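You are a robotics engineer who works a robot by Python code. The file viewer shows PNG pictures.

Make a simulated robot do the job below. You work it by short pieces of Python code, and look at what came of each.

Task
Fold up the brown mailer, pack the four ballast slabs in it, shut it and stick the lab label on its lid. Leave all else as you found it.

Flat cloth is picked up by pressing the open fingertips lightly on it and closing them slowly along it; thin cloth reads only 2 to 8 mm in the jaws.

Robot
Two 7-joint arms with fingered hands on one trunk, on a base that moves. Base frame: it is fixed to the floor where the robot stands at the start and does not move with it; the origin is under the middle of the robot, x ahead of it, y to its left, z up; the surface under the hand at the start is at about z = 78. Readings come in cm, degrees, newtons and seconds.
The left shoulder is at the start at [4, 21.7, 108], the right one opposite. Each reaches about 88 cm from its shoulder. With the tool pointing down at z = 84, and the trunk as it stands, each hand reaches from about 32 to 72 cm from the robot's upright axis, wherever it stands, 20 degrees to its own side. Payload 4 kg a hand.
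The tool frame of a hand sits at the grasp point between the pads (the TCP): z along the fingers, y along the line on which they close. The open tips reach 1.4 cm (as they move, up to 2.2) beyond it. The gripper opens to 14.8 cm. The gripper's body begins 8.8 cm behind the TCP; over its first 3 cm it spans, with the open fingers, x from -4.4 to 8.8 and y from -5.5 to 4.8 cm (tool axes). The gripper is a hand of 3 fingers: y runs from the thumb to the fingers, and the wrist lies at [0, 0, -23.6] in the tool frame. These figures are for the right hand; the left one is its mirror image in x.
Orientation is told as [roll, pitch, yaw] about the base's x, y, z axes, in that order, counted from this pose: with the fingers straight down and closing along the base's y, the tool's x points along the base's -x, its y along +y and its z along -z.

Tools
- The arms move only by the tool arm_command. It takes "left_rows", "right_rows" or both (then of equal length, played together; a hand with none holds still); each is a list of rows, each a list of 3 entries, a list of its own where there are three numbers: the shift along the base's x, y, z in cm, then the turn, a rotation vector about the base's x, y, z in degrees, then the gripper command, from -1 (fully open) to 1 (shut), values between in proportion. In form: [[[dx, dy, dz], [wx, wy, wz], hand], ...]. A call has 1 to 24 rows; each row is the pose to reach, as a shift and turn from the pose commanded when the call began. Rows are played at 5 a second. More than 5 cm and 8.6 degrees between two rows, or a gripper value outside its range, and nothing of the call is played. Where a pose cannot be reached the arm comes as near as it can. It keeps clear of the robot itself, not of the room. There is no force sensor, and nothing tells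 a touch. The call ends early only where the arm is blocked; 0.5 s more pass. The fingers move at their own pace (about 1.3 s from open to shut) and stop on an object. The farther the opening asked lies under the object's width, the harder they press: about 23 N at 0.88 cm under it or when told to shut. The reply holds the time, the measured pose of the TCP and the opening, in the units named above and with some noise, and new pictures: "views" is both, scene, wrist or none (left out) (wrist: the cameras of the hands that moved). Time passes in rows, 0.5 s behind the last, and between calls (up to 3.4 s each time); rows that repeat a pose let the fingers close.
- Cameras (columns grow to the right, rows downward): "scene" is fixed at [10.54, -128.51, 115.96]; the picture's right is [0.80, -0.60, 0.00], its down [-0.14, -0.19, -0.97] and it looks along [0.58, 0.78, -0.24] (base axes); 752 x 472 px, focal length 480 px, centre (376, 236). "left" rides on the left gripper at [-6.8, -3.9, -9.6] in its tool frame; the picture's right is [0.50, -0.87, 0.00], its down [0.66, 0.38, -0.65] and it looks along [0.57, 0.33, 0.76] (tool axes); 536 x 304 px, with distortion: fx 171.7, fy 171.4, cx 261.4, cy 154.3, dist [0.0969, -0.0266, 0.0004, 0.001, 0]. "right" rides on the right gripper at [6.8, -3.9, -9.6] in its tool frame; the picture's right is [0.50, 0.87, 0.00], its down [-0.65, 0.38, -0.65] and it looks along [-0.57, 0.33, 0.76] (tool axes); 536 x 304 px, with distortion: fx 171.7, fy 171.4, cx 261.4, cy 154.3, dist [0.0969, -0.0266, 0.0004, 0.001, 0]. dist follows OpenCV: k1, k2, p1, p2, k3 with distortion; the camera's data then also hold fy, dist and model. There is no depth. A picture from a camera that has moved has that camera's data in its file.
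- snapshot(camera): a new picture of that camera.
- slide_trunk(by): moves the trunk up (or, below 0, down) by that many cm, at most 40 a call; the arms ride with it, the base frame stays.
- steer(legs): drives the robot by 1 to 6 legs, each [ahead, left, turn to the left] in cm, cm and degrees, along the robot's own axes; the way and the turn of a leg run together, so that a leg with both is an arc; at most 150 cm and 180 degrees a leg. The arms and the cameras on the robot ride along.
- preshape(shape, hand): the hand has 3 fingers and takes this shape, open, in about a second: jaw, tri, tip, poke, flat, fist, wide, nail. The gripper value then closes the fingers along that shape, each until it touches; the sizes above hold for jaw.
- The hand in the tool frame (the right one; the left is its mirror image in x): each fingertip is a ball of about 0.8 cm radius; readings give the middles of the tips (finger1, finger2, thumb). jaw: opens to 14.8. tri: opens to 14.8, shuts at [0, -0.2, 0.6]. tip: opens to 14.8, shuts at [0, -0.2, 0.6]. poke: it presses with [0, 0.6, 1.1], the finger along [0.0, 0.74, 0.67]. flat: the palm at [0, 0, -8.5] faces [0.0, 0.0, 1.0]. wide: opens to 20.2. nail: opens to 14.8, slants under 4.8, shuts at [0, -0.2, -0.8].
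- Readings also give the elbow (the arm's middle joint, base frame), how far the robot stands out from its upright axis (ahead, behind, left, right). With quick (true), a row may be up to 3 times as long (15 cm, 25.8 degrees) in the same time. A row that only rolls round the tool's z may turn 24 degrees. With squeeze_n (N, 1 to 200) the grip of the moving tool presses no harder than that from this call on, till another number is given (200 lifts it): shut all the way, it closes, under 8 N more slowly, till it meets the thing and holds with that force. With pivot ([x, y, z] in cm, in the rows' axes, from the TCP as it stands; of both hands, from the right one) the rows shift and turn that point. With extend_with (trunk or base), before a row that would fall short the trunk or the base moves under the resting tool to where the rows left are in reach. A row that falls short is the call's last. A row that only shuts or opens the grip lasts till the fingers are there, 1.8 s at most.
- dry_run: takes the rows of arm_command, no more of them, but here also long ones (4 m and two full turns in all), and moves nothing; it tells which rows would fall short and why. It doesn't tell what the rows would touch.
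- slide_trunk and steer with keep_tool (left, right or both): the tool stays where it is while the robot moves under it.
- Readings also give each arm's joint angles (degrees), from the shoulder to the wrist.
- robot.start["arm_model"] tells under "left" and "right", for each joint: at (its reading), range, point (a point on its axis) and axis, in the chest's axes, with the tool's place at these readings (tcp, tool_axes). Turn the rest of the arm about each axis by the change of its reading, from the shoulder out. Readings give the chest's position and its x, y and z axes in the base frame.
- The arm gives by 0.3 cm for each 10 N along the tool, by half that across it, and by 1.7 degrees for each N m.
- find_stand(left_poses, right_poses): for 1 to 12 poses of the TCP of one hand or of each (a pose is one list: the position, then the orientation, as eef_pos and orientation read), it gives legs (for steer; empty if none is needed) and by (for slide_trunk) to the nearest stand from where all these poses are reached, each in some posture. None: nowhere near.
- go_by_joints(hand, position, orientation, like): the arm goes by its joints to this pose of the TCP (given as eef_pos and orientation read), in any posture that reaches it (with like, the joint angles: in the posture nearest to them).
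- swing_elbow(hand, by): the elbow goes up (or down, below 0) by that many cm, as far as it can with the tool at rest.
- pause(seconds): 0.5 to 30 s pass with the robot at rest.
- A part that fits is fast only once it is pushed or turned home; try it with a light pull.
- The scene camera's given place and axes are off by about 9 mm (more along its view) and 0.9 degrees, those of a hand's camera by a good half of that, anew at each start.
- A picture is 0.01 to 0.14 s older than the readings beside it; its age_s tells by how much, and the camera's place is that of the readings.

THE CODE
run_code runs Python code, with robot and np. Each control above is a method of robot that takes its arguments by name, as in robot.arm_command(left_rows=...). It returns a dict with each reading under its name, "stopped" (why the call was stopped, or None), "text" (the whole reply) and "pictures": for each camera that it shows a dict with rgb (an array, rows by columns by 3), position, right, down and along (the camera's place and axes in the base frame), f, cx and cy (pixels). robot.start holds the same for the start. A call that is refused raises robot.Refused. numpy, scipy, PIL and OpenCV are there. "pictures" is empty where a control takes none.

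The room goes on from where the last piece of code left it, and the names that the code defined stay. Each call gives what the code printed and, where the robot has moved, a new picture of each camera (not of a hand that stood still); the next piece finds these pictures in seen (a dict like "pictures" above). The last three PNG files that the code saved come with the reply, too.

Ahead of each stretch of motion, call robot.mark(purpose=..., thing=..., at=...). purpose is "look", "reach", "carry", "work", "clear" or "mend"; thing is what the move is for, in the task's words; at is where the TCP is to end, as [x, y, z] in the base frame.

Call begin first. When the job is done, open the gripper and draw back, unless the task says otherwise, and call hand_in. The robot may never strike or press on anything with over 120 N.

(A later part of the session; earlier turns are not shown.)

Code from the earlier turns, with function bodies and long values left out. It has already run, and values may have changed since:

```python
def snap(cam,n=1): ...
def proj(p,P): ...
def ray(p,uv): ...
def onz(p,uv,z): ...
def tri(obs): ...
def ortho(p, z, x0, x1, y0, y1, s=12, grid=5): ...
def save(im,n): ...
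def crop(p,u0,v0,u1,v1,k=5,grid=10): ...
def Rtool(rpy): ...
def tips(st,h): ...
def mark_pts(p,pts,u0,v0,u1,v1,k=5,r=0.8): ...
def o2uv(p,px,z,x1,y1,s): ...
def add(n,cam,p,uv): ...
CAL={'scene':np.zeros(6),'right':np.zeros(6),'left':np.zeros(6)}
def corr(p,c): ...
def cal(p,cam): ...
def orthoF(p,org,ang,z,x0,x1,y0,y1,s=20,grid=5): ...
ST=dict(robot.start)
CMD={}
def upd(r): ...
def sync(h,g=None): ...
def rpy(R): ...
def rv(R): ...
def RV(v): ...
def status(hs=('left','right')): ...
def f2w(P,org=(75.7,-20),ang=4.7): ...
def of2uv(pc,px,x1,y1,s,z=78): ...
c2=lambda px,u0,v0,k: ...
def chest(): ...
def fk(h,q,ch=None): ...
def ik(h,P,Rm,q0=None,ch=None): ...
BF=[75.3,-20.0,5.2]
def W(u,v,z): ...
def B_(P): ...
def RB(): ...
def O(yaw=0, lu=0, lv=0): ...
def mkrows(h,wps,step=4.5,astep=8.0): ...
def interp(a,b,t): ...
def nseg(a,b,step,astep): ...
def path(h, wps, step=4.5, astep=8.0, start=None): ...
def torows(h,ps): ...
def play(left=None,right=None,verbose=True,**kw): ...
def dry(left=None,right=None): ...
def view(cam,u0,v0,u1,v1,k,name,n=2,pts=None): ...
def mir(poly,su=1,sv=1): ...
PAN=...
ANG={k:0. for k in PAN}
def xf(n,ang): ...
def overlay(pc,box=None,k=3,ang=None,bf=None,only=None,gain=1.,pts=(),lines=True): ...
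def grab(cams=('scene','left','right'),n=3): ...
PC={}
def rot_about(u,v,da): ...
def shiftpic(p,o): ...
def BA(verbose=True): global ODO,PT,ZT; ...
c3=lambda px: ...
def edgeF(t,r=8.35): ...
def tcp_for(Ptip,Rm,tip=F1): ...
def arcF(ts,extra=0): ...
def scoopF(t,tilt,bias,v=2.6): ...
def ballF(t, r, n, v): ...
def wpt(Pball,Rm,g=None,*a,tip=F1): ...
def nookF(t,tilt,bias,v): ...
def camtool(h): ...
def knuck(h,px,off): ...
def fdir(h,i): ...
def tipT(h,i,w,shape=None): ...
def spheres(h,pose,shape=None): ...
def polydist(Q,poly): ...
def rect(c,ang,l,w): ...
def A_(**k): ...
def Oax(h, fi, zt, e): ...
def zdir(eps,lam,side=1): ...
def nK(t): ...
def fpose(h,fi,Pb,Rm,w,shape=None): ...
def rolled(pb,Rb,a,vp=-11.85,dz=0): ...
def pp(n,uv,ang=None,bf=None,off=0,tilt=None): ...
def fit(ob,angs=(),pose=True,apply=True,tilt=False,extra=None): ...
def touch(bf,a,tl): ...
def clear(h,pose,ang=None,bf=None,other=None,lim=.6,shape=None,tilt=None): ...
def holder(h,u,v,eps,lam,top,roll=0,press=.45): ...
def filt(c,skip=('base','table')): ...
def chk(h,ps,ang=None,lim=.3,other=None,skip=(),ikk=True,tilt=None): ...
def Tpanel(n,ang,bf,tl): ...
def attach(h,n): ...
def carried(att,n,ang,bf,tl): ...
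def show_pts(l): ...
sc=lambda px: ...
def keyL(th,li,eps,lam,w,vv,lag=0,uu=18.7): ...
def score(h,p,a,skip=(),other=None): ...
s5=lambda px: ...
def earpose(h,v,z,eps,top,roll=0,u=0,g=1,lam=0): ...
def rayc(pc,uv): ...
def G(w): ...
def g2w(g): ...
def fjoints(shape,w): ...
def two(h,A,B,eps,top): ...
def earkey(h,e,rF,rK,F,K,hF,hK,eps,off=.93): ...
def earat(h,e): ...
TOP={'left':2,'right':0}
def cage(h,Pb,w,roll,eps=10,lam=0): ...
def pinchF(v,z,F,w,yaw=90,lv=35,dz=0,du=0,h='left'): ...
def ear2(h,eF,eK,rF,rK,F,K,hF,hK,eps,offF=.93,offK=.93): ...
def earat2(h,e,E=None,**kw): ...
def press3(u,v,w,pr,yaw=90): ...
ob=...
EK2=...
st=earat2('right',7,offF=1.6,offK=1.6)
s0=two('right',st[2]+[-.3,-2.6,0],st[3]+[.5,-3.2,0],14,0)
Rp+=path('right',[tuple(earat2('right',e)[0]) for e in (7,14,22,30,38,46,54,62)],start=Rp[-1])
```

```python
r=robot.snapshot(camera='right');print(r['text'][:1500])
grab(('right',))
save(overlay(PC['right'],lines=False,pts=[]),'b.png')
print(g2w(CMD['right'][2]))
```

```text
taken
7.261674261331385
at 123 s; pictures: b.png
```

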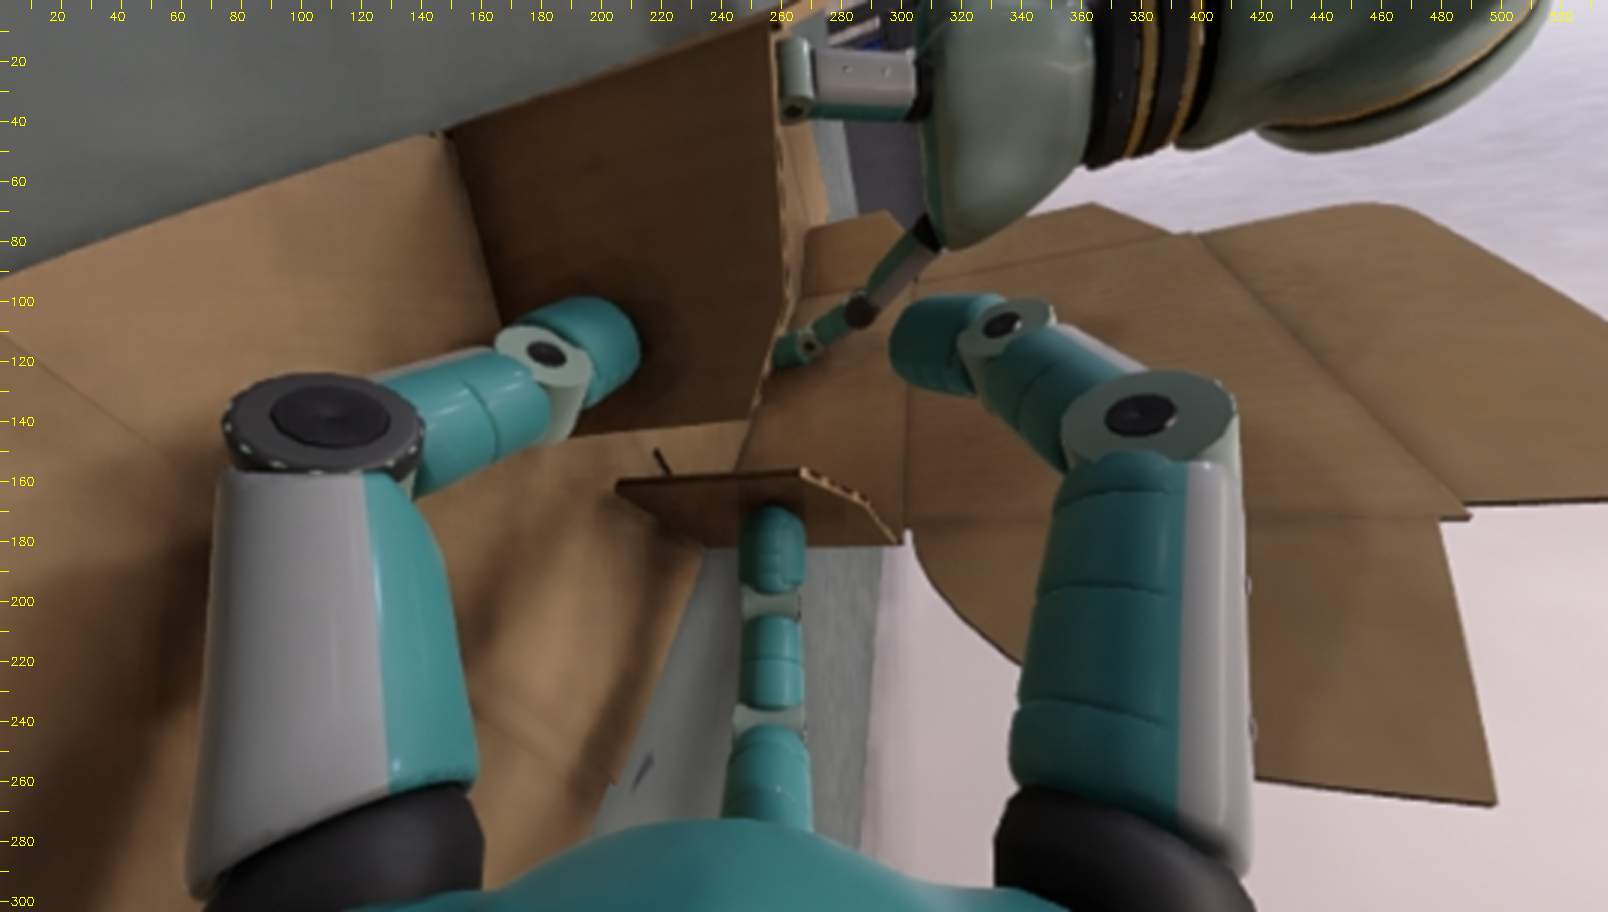

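```python
EK2[:,5]=np.maximum(EK2[:,5],90)
Rp=path('right',[tuple(earat2('right',e)[0]) for e in (69,76,83,90,97,104,111,118,125,131,136,140)])
Rp+=[Rp[-1]]
rel=[(130,5.2,3.1,4.35),(120,5.5,3.0,4.2),(110,5.75,2.9,4.05),(100,5.95,2.8,3.9),(90,6.0,2.8,3.8)]
RL=[ear2('right',e,e,r,r,91,90.5,hf,hk,10) for e,r,hf,hk in rel]
for x in RL: print(round(g2w(x[0][2]),1),clear('right',x[0],x[1],lim=.1))
end=two('right',RL[-1][2]+[0,-3,.5],RL[-1][3]+[0,-3,.3],12,0)
Rp+=path('right',[tuple(x[0]) for x in RL]+[tuple(end)+(1.6,)],start=Rp[-1])
robot.mark(purpose='work',thing='right ears of the brown mailer',at=[float(x) for x in Rp[-1][0]])
play(None,Rp)
grab()
ANG.update(eFR=92,eKR=92,K=88,F=91.5)
for h in ('left','right'): print(h,[np.round(B_(t),2) for t in tips(ST,h)])
save(overlay(PC['right']),'b.png')
save(overlay(PC['left']),'c.png')
save(overlay(PC['scene'],(200,130,470,340),5),'a.png')
```

```text
5.8 {'thtip/eFR': 0.0, 'f2tip/eKR': 0.0}
4.3 {'thtip/eFR': 0.0, 'f2tip/eKR': 0.0}
3.2 {'f1tip/eFR': -0.2, 'thtip/eFR': 0.0, 'f2tip/eKR': 0.0}
2.5 {'f1tip/eFR': -0.4, 'thtip/eFR': 0.0, 'f2tip/eKR': 0.0}
2.5 {'f1tip/eFR': -0.5, 'thtip/eFR': 0.0, 'f2tip/eKR': 0.0}
right pos [73.23, -33.98, 83.05] err [-0.09  0.32  0.12] rerr [ 0.1  0.1 -0.3] w 2.38 q [59.4, 33.3, -57.7, 47.6, -71.0, 103.1, 97.2] tips [[1.85, 1.01, 0.54], [-1.82, 1.06, 0.6], [-0.02, -2.08, 0.55]]
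t 128.9 stopped None chest [14.37, -24.93, 107.61]
left [array([-4.61, 11.48,  0.83]), array([-6.63, -2.96,  0.78]), array([6.7 , 2.53, 0.76])]
right [array([ -0.79, -14.57,   6.84]), array([  1.78, -15.16,   4.28]), array([ -1.74, -15.19,   3.41])]
at 129 s; pictures: scene, right, b.png, c.png, a.png
```

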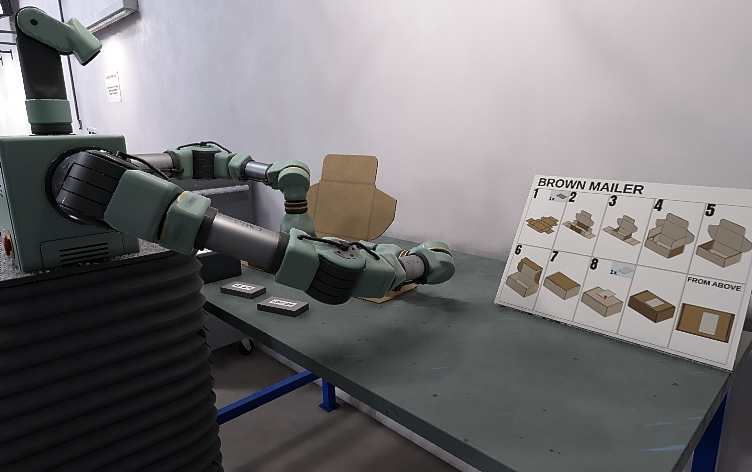

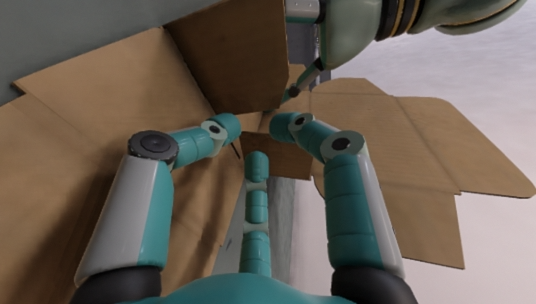

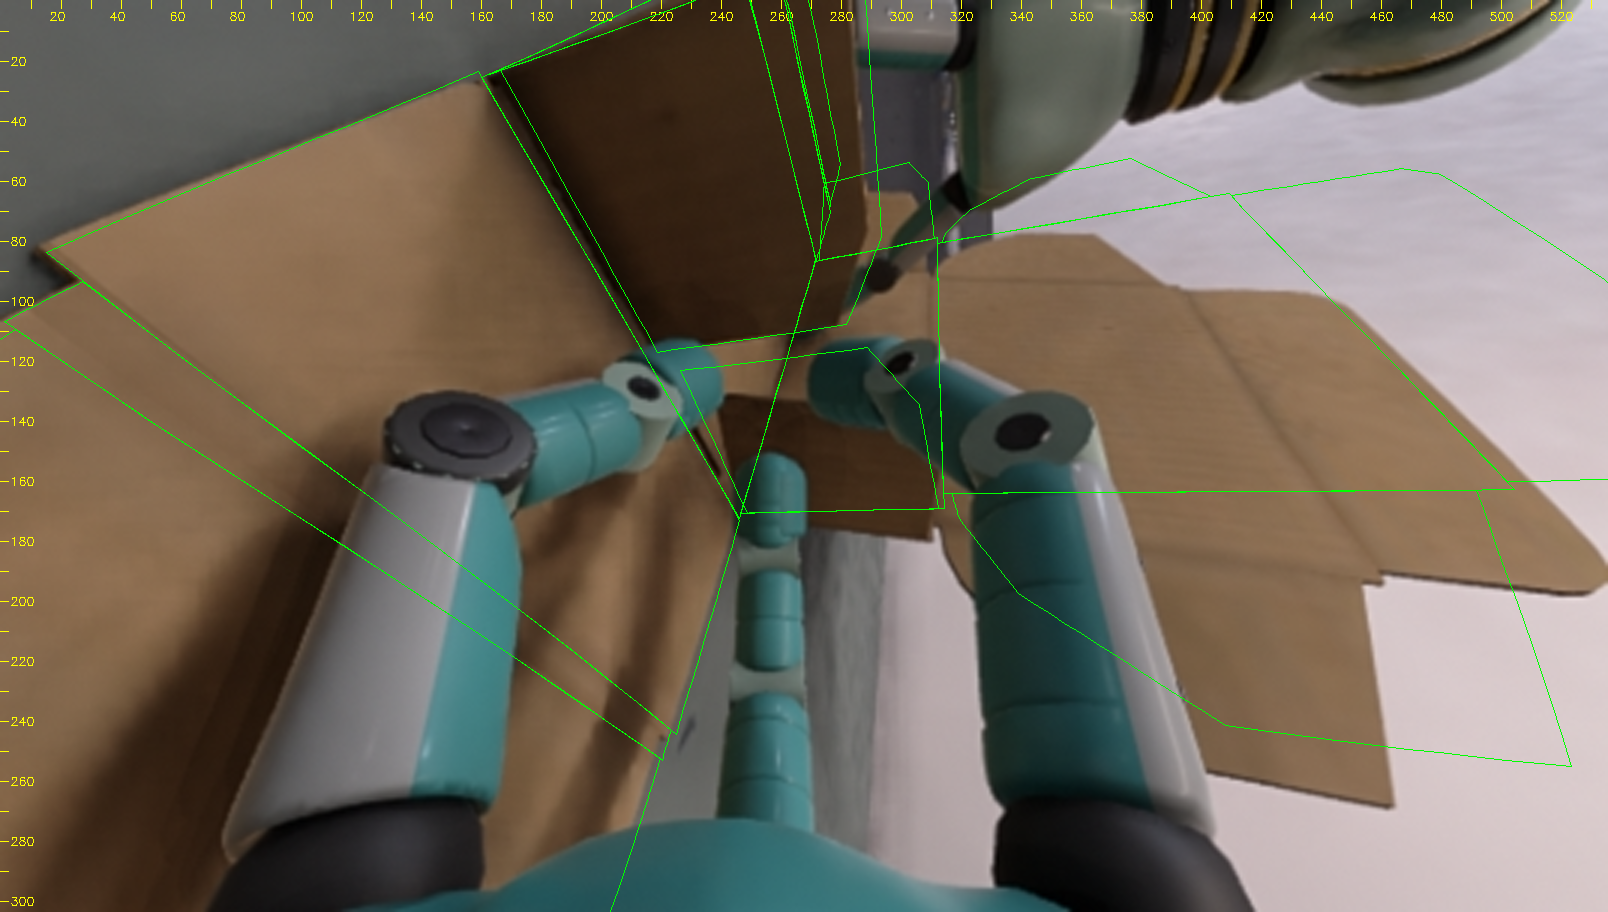

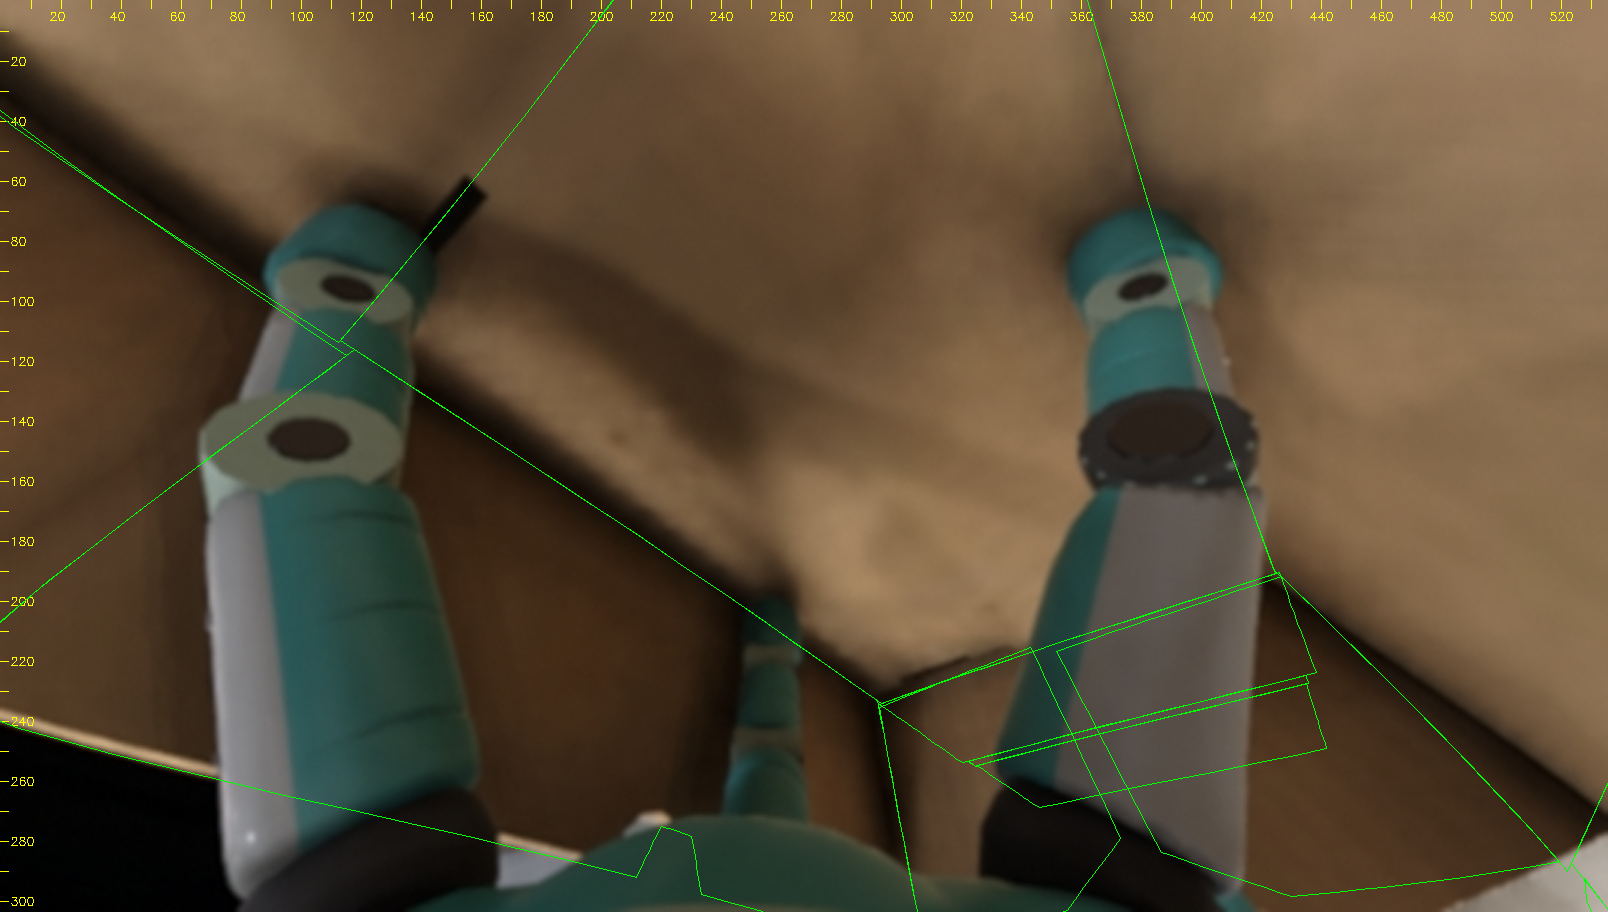

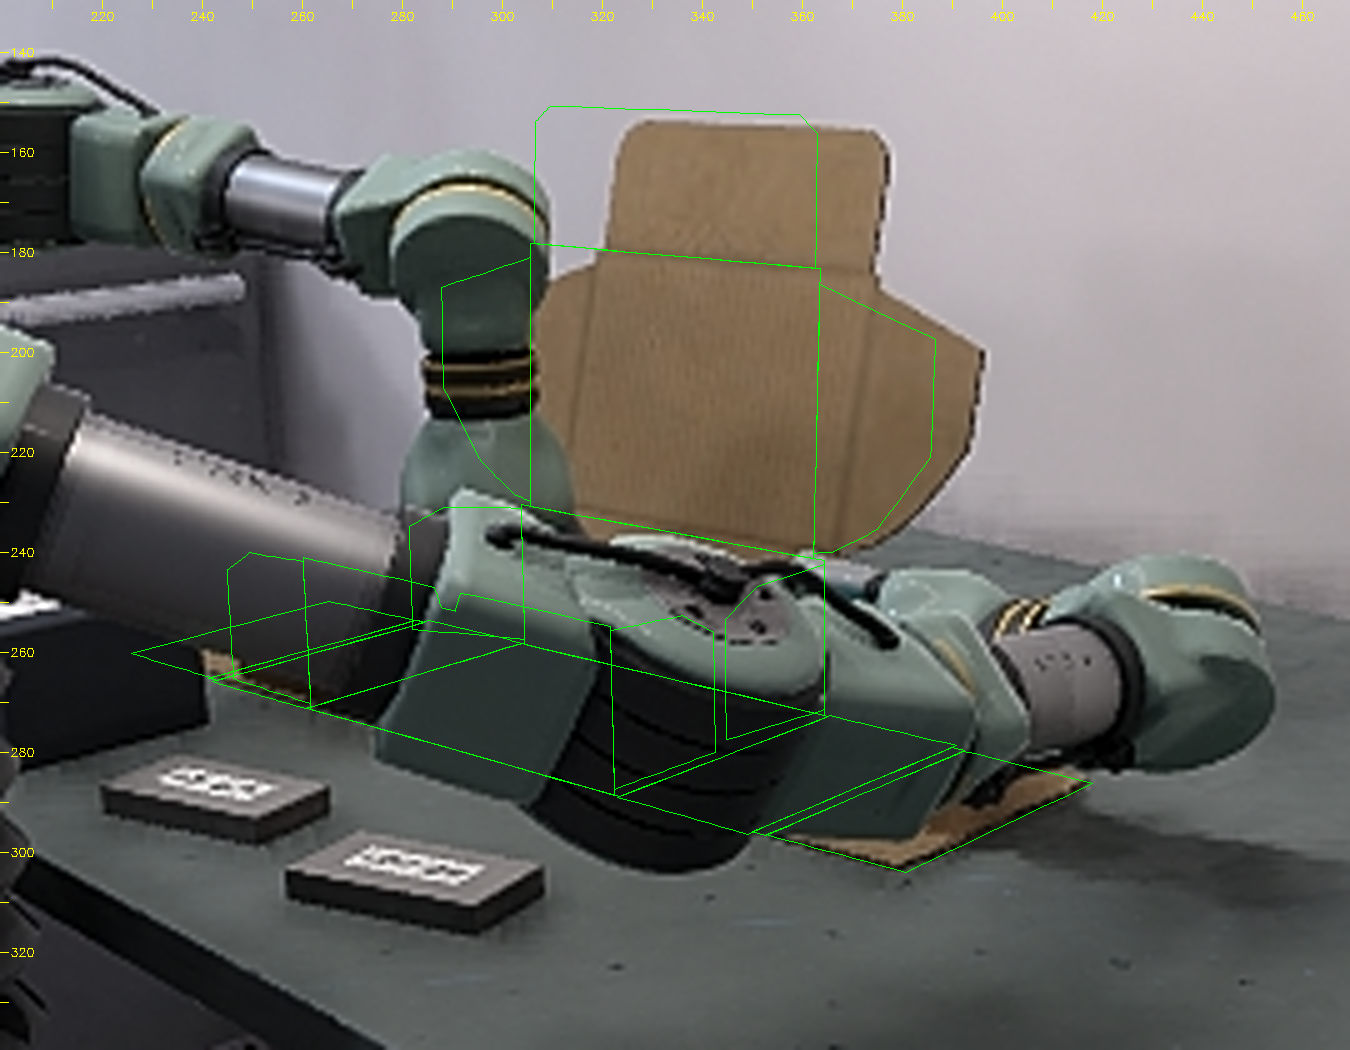

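```python
save(overlay(PC['right'],(190,60,350,200),7,gain=1.8,lines=False),'a.png')
ob=[('eFR',(-14.3,-18.9),'right',c3((838,322))),('eFR',(-15.6,-16.6),'right',c3((867,235))),('oR',(-7.85,-20.2),'right',c3((36,252))),('base',(-7.75,-11.7),'right',c3((490,78))),('K',(16.1,-11.55),'right',c3((933,541))),('eKR',(8.05,-18.9),'right',c3((716,392))),('lid',(31.2,10.8),'right',c3((1180,286))),('lid',(31.2,-10.8),'right',c3((1383,583))),('oR',(7.85,-20.2),'right',c3((660,748))),('base',(2.45,-11.3),'right',c3((694,430))),('base',(5.6,-11.3),'right',c3((722,476))),
('base',(-2.45,11.3),'left',c3((475,186))),('F',(-15.1,0),'left',c3((655,812))),('K',(16.1,-11.55),'left',c3((1552,852))),
('flR',(28.2,-18.4),'scene',s5((985,352))),('lid',(31.2,-10.8),'scene',s5((877,268))),('lid',(31.2,10.8),'scene',s5((603,250)))]
ANG.update(K=70,lid=0,eKR=98)
fit(ob,('F','K','eFR','eKR','lid'))
save(overlay(PC['right']),'b.png')
save(overlay(PC['left']),'c.png')
```

```text
[ 69.69 -18.89  14.13] [0. 0. 0.] {'F': 93.0, 'K': 81.9, 'eFR': 95.7, 'eKR': 84.1, 'lid': -12.6} [ 1.4  3.6  2.7  1.9  6.7  7.8  0.9  2.   6.2  4.3  0.1 10.7 10.6 19.5
  1.7  2.3  0.8]
at 129 s; pictures: a.png, b.png, c.png
```

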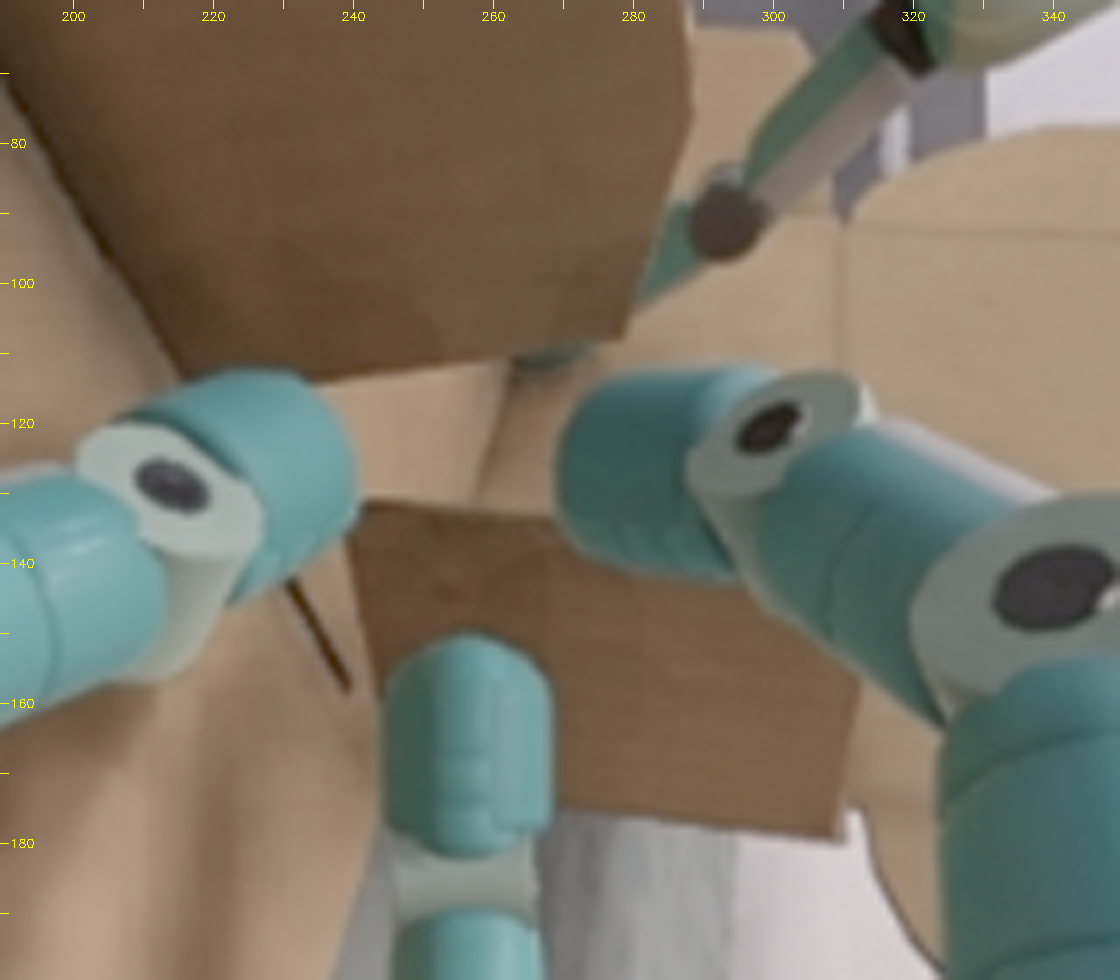

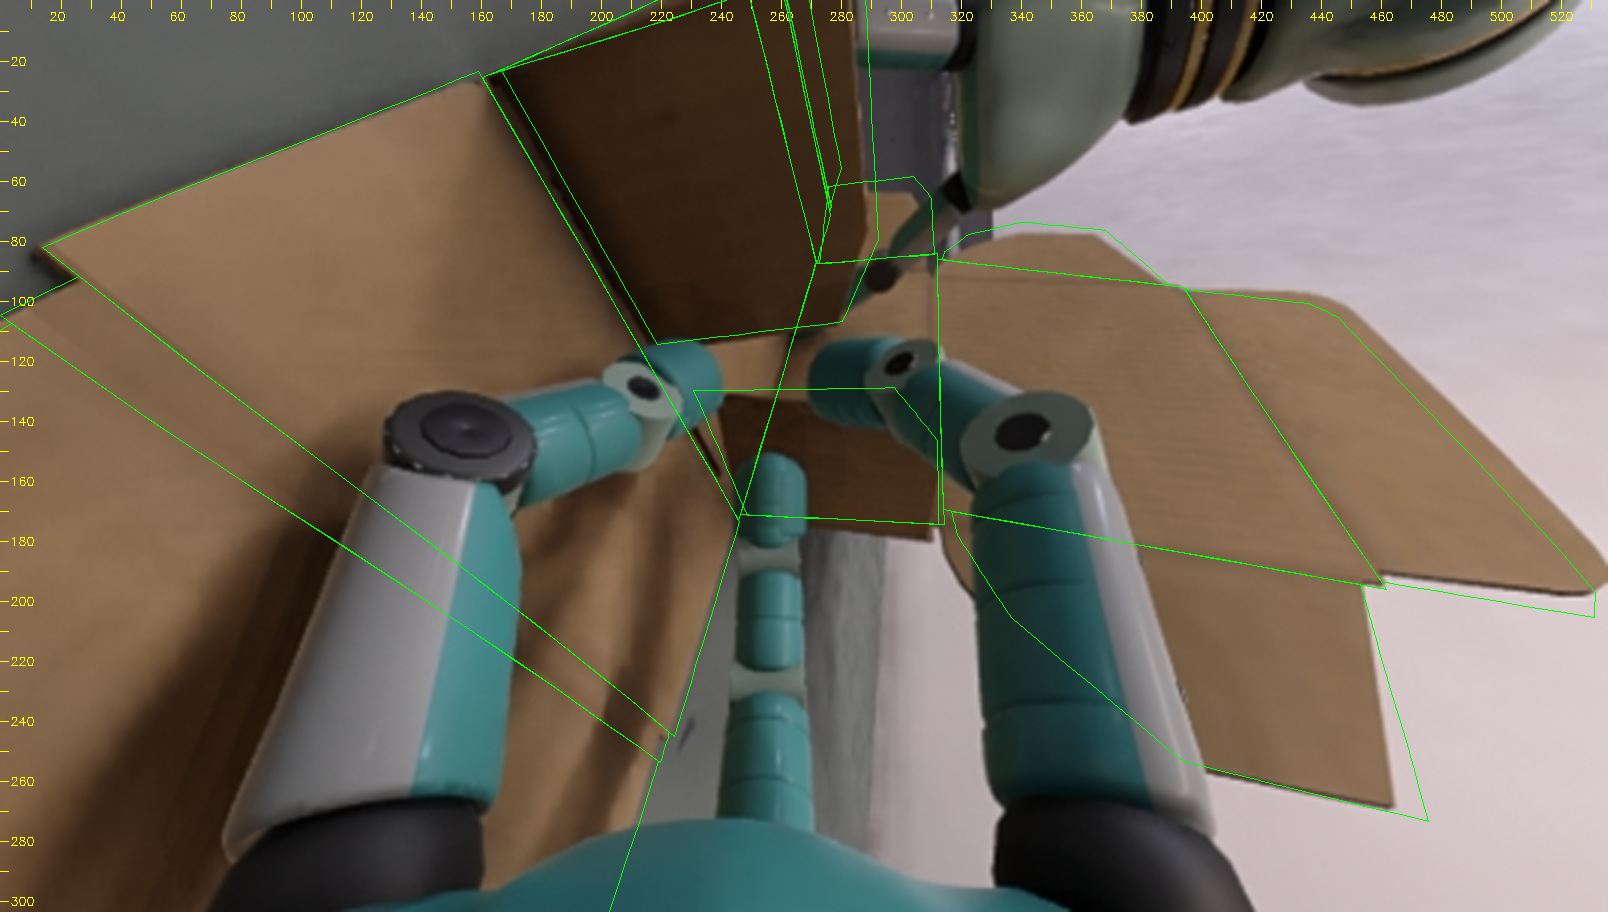

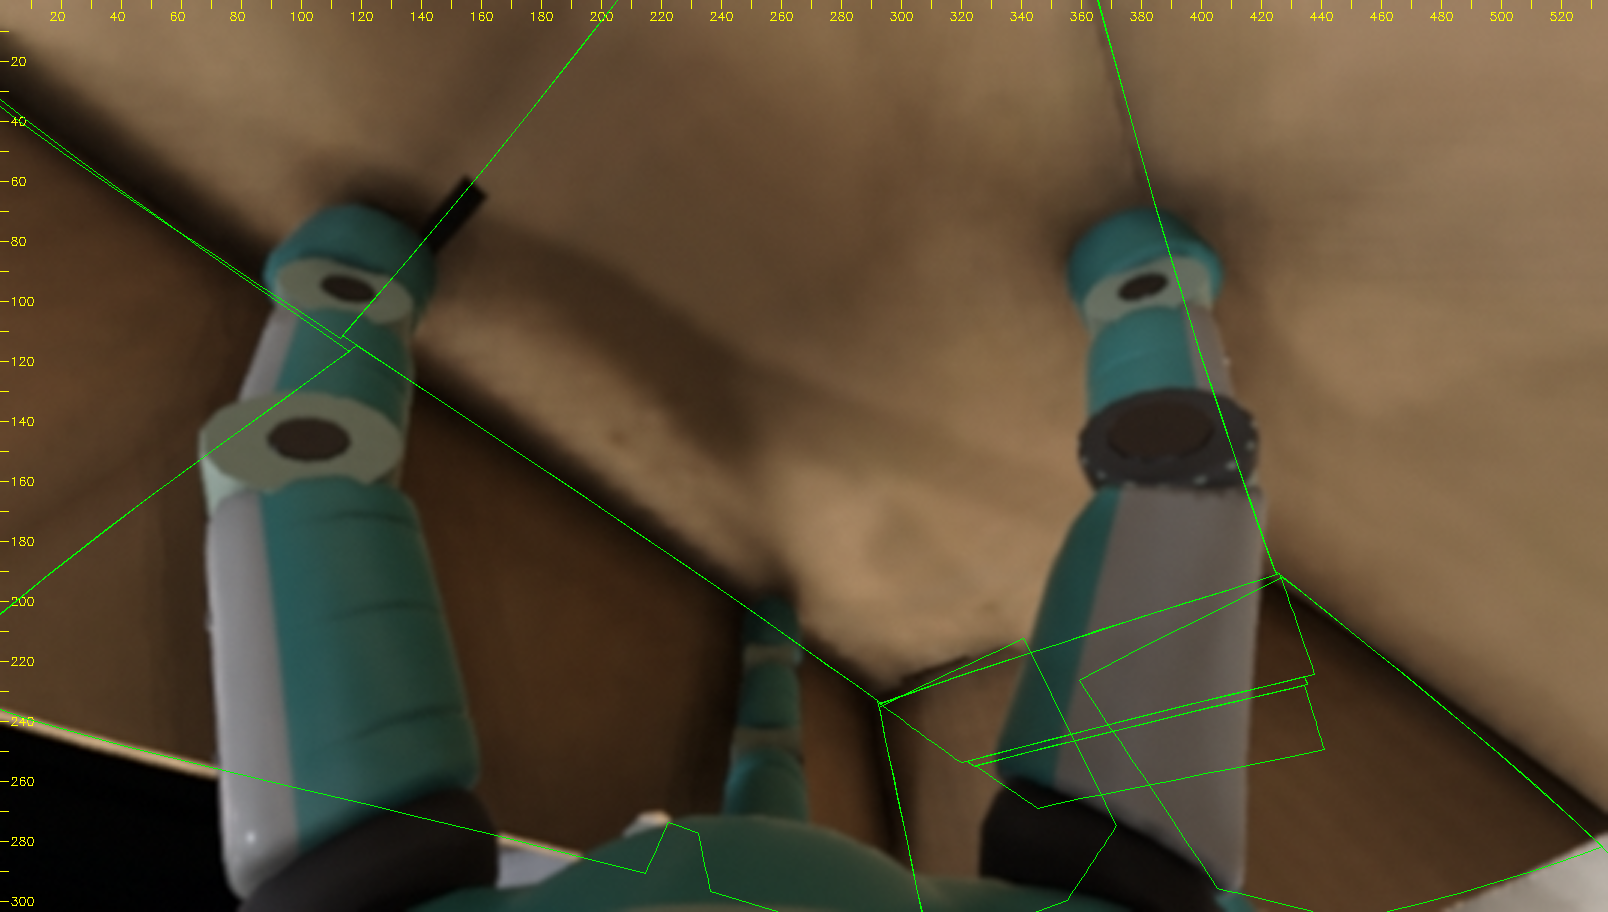

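```python
ob2=[o for o in ob if o[2]!='left']+[('lid',(16.2,11),'right',c2((848,218),190,60,7))]
ANG.update(K=74,lid=0,eKR=92)
fit(ob2,('F','K','eFR','eKR','lid'))
save(overlay(PC['right']),'b.png')
print(np.round([B_(p) for p in pp('eKR',PAN['eKR'][3])],2));print(np.round([B_(p) for p in pp('eFR',PAN['eFR'][3])],2))
print(CAL)
```

```text
[ 69.72 -18.95  14.17] [0. 0. 0.] {'F': 94.2, 'K': 75.4, 'eFR': 98.9, 'eKR': 84.4, 'lid': -2.7} [1.1 3.3 0.3 2.1 2.6 0.7 1.6 3.5 5.5 3.7 0.5 2.4 2.4 0.5 1.2]
[[  7.83 -11.55   0.41]
 [  0.75 -12.27   2.26]
 [  2.33 -12.27   8.3 ]
 [  4.87 -12.04   8.98]
 [  9.81 -11.55   8.01]]
[[ -7.73 -11.55   0.42]
 [ -0.49 -10.42  -0.12]
 [ -0.03 -10.42   6.12]
 [ -2.2  -10.77   7.58]
 [ -7.15 -11.55   8.25]]
{'scene': array([ 0.00968973, -1.14155273,  0.77927594,  0.29581953, -0.45720837,
        0.8739228 ]), 'right': array([ 0.46209585,  0.39363246, -0.35956468, -0.43453808, -0.54597262,
        0.28019285]), 'left': array([ 0.14373346,  0.07632313, -0.8274037 ,  0.30802869,  0.33752032,
        0.60802521])}
at 129 s; pictures: b.png
```

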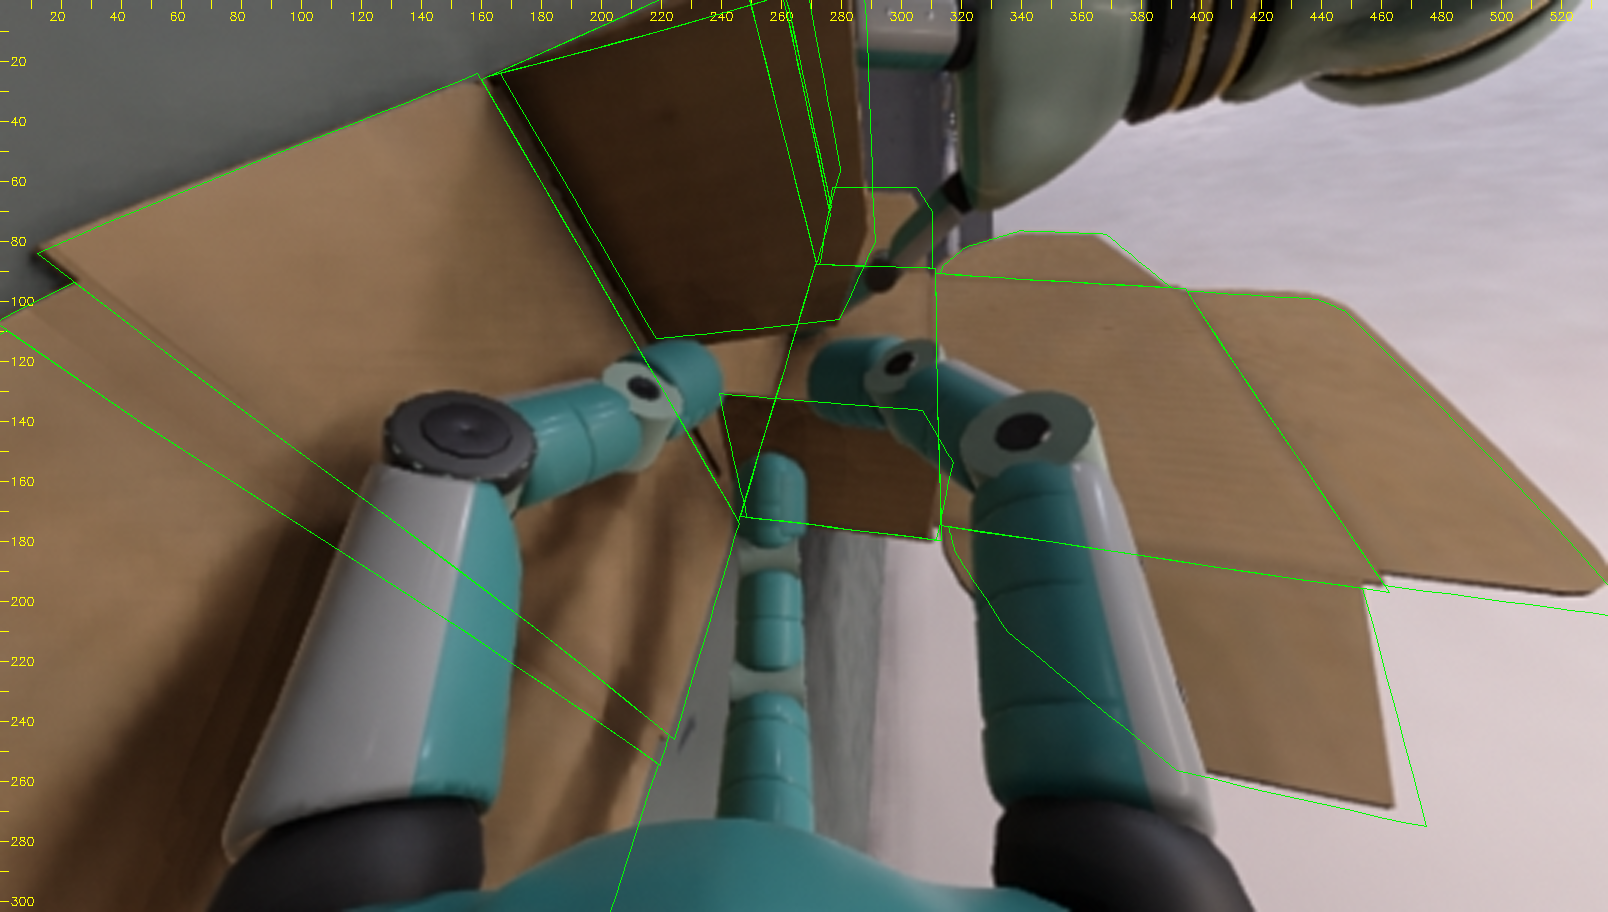

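```python
ANG.update(eFR=96,F=92,K=75,lid=-2,eKR=84.5)
BF[1]+=.1
BFa=list(BF)
def earpinch(K,e,w,lu,lv=10,dv=0):
    Pb=B_(pp('eKR',(7.75+6.0,-11.55-4.8),A_(K=K,eKR=e))[0]);Rm=O(120-(90-e)*-1*0+(90-e),lu,lv)
    off=np.interp(w,[0,4.5],[.31,.76])
    return [W(*(Pb+[.3,dv-.25,.12]))-Rm@(fdir('left',1)*off+np.array([0,0,.45])),Rm,G(w)]
g1=earpinch(75,84.5,4.5,-9)
Lc=CMD['left']
c0=[Lc[0]+np.array([0,0,2.5]),Lc[1],G(13)]
c1=[W(-1,1.5,10.5),O(98,-3,3),G(8)]
c2_=[W(3.4,-8.5,13.3),O(120,-8,9),G(4.5)]
c3_=[g1[0]-g1[1][:,2]*3.6,g1[1],G(4.5)]
Lp=path('left',[tuple(c0)+(1.3,),tuple(c1)+(3.2,),tuple(c2_)+(3.5,),tuple(c3_)+(2.5,),tuple(g1)+(1.3,)])
# predicted frame after the lift
piv=W(2.5,15,0);a=np.radians(-7.3);d=np.array(BF[:2])-piv[:2]
BFn=[float(piv[0]+d[0]*np.cos(a)-d[1]*np.sin(a)),float(piv[1]+d[0]*np.sin(a)+d[1]*np.cos(a)),BF[2]-7.3];print(BFn)
def low2(h,u,v,z,w,eps):
    s=1 if h=='left' else -1;d=fjoints('wide',w)[3,0]*np.sqrt(3)/2
    return two(h,(u-d,s*v,z),(u+d,s*v,z),eps,TOP[h])
BF[:]=BFn;rw=low2('right',-1,33.5,1.5,5.5,28);BF[:]=BFa
Rc=CMD['right'];r1=[W(-3,-26,6.5),interp(Rc,rw,.6)[1],G(4)];r2=[rw[0]+np.array([0,0,1.5])+RB()@np.array([.8,1.5,0]),rw[1],G(5.5)]
Rp=path('right',[tuple(r1)+(3.2,),tuple(r2)+(3,),tuple(rw)+(1.5,)])
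print(len(Lp),len(Rp));chk('left',Lp,lim=.7,other=Rp);chk('right',Rp,lim=.5)
g2=earpinch(91,88,0,-22);print(ik('left',g2[0],g2[1]),clear('left',g2,A_(K=91,eKR=88,lid=0),lim=.8))
dry(Lp,Rp)
```

```text
[67.78468557936003, -18.89040269512128, 6.873285609536814]
14 9
0 {'f1tip/base': 0.5, 'f2tip/base': 0.5, 'thtip/base': 0.5, 'f2mid/F': 0.3, 'f2dist/F': 0.5, 'f2tip/F': 0.6} 
1 {'f2mid/F': 0.5} 
13 {'thmid/K': 0.5, 'thmid/lid': 0.5} 
last q [  90.    -7.5  -87.5   47.  -123.5   94.3   70.1]
last q [ 63.2  50.7 -65.4  47.7 -79.5 111.6 103. ]
(array([  86.8,   -1.9,  -87.9,   70.8, -141.9,   93.1,   87. ]), 0.0) {'f1mid/eFR': -0.2, 'f1mid/eKR': 0.2, 'f1dist/eKR': -0.1, 'f1tip/eKR': -0.5, 'f2dist/eKR': 0.4, 'f2tip/eKR': -0.2, 'thmid/eKR': 0.4, 'thdist/eKR': -0.0, 'thtip/eKR': -0.5}
every row is in reach
left fingertips at the last pose, as now bent (base frame): [[68.9, -27.1, 83.4], [79.7, -36.4, 86.7], [82.3, -22.3, 85.3]]
right fingertips at the last pose, as now bent (base frame): [[70.4, -50.3, 83.1], [72.4, -51.6, 80.4], [68.8, -52.0, 80.4]]
at 129 s; pictures: scene
```

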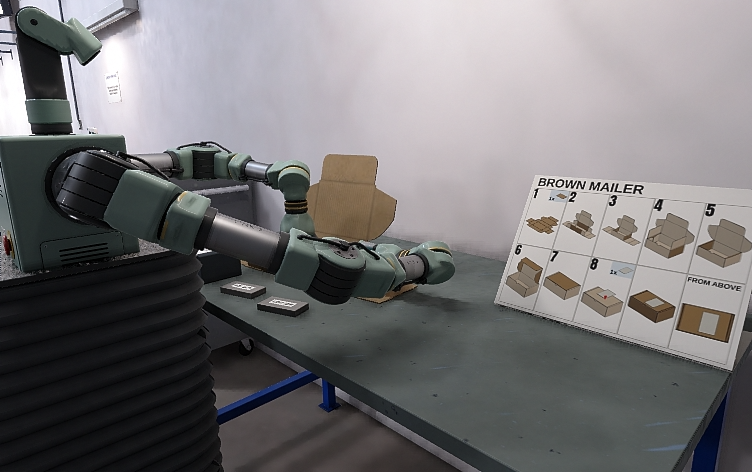

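```python
g1c=earpinch(75,84.5,0,-9)
Lp2=Lp+[[g1c[0],g1c[1],G(1.5)],[g1c[0],g1c[1],1],[g1c[0],g1c[1],1]]
robot.mark(purpose='reach',thing='back-right ear of the brown mailer',at=[float(x) for x in g1c[0]])
play(Lp2,Rp)
grab()
for h in ('left','right'): print(h,[np.round(B_(t),2) for t in tips(ST,h)])
save(overlay(PC['right']),'b.png')
save(overlay(PC['left']),'c.png')
```

```text
left pos [76.91, -28.92, 85.76] err [-0.46  0.25  0.01] rerr [ 0.3 -0.  -0. ] w 0.0 q [90.8, -6.0, -88.2, 51.6, -123.3, 94.6, 73.0] tips [[-0.64, 0.24, 0.65], [0.93, 0.51, 0.62], [0.03, -0.49, 0.6]]
right pos [70.58, -51.81, 81.49] err [-0.18  0.16  0.04] rerr [-0.2  0.   0. ] w 5.33 q [62.4, 52.8, -64.7, 52.8, -77.9, 108.6, 106.4] tips [[3.12, 1.88, 0.63], [-3.01, 1.79, 0.62], [-0.03, -3.42, 0.59]]
t 134.3 stopped None chest [14.67, -25.13, 107.62]
left [array([  4.05, -11.26,   6.87]), array([  4.71, -12.66,   7.25]), array([  5.02, -11.36,   7.1 ])]
right [array([ -6.88, -29.92,   6.3 ]), array([ -4.24, -32.81,   1.59]), array([-10.2 , -32.09,   1.58])]
at 134 s; pictures: scene, right, left, b.png, c.png
```

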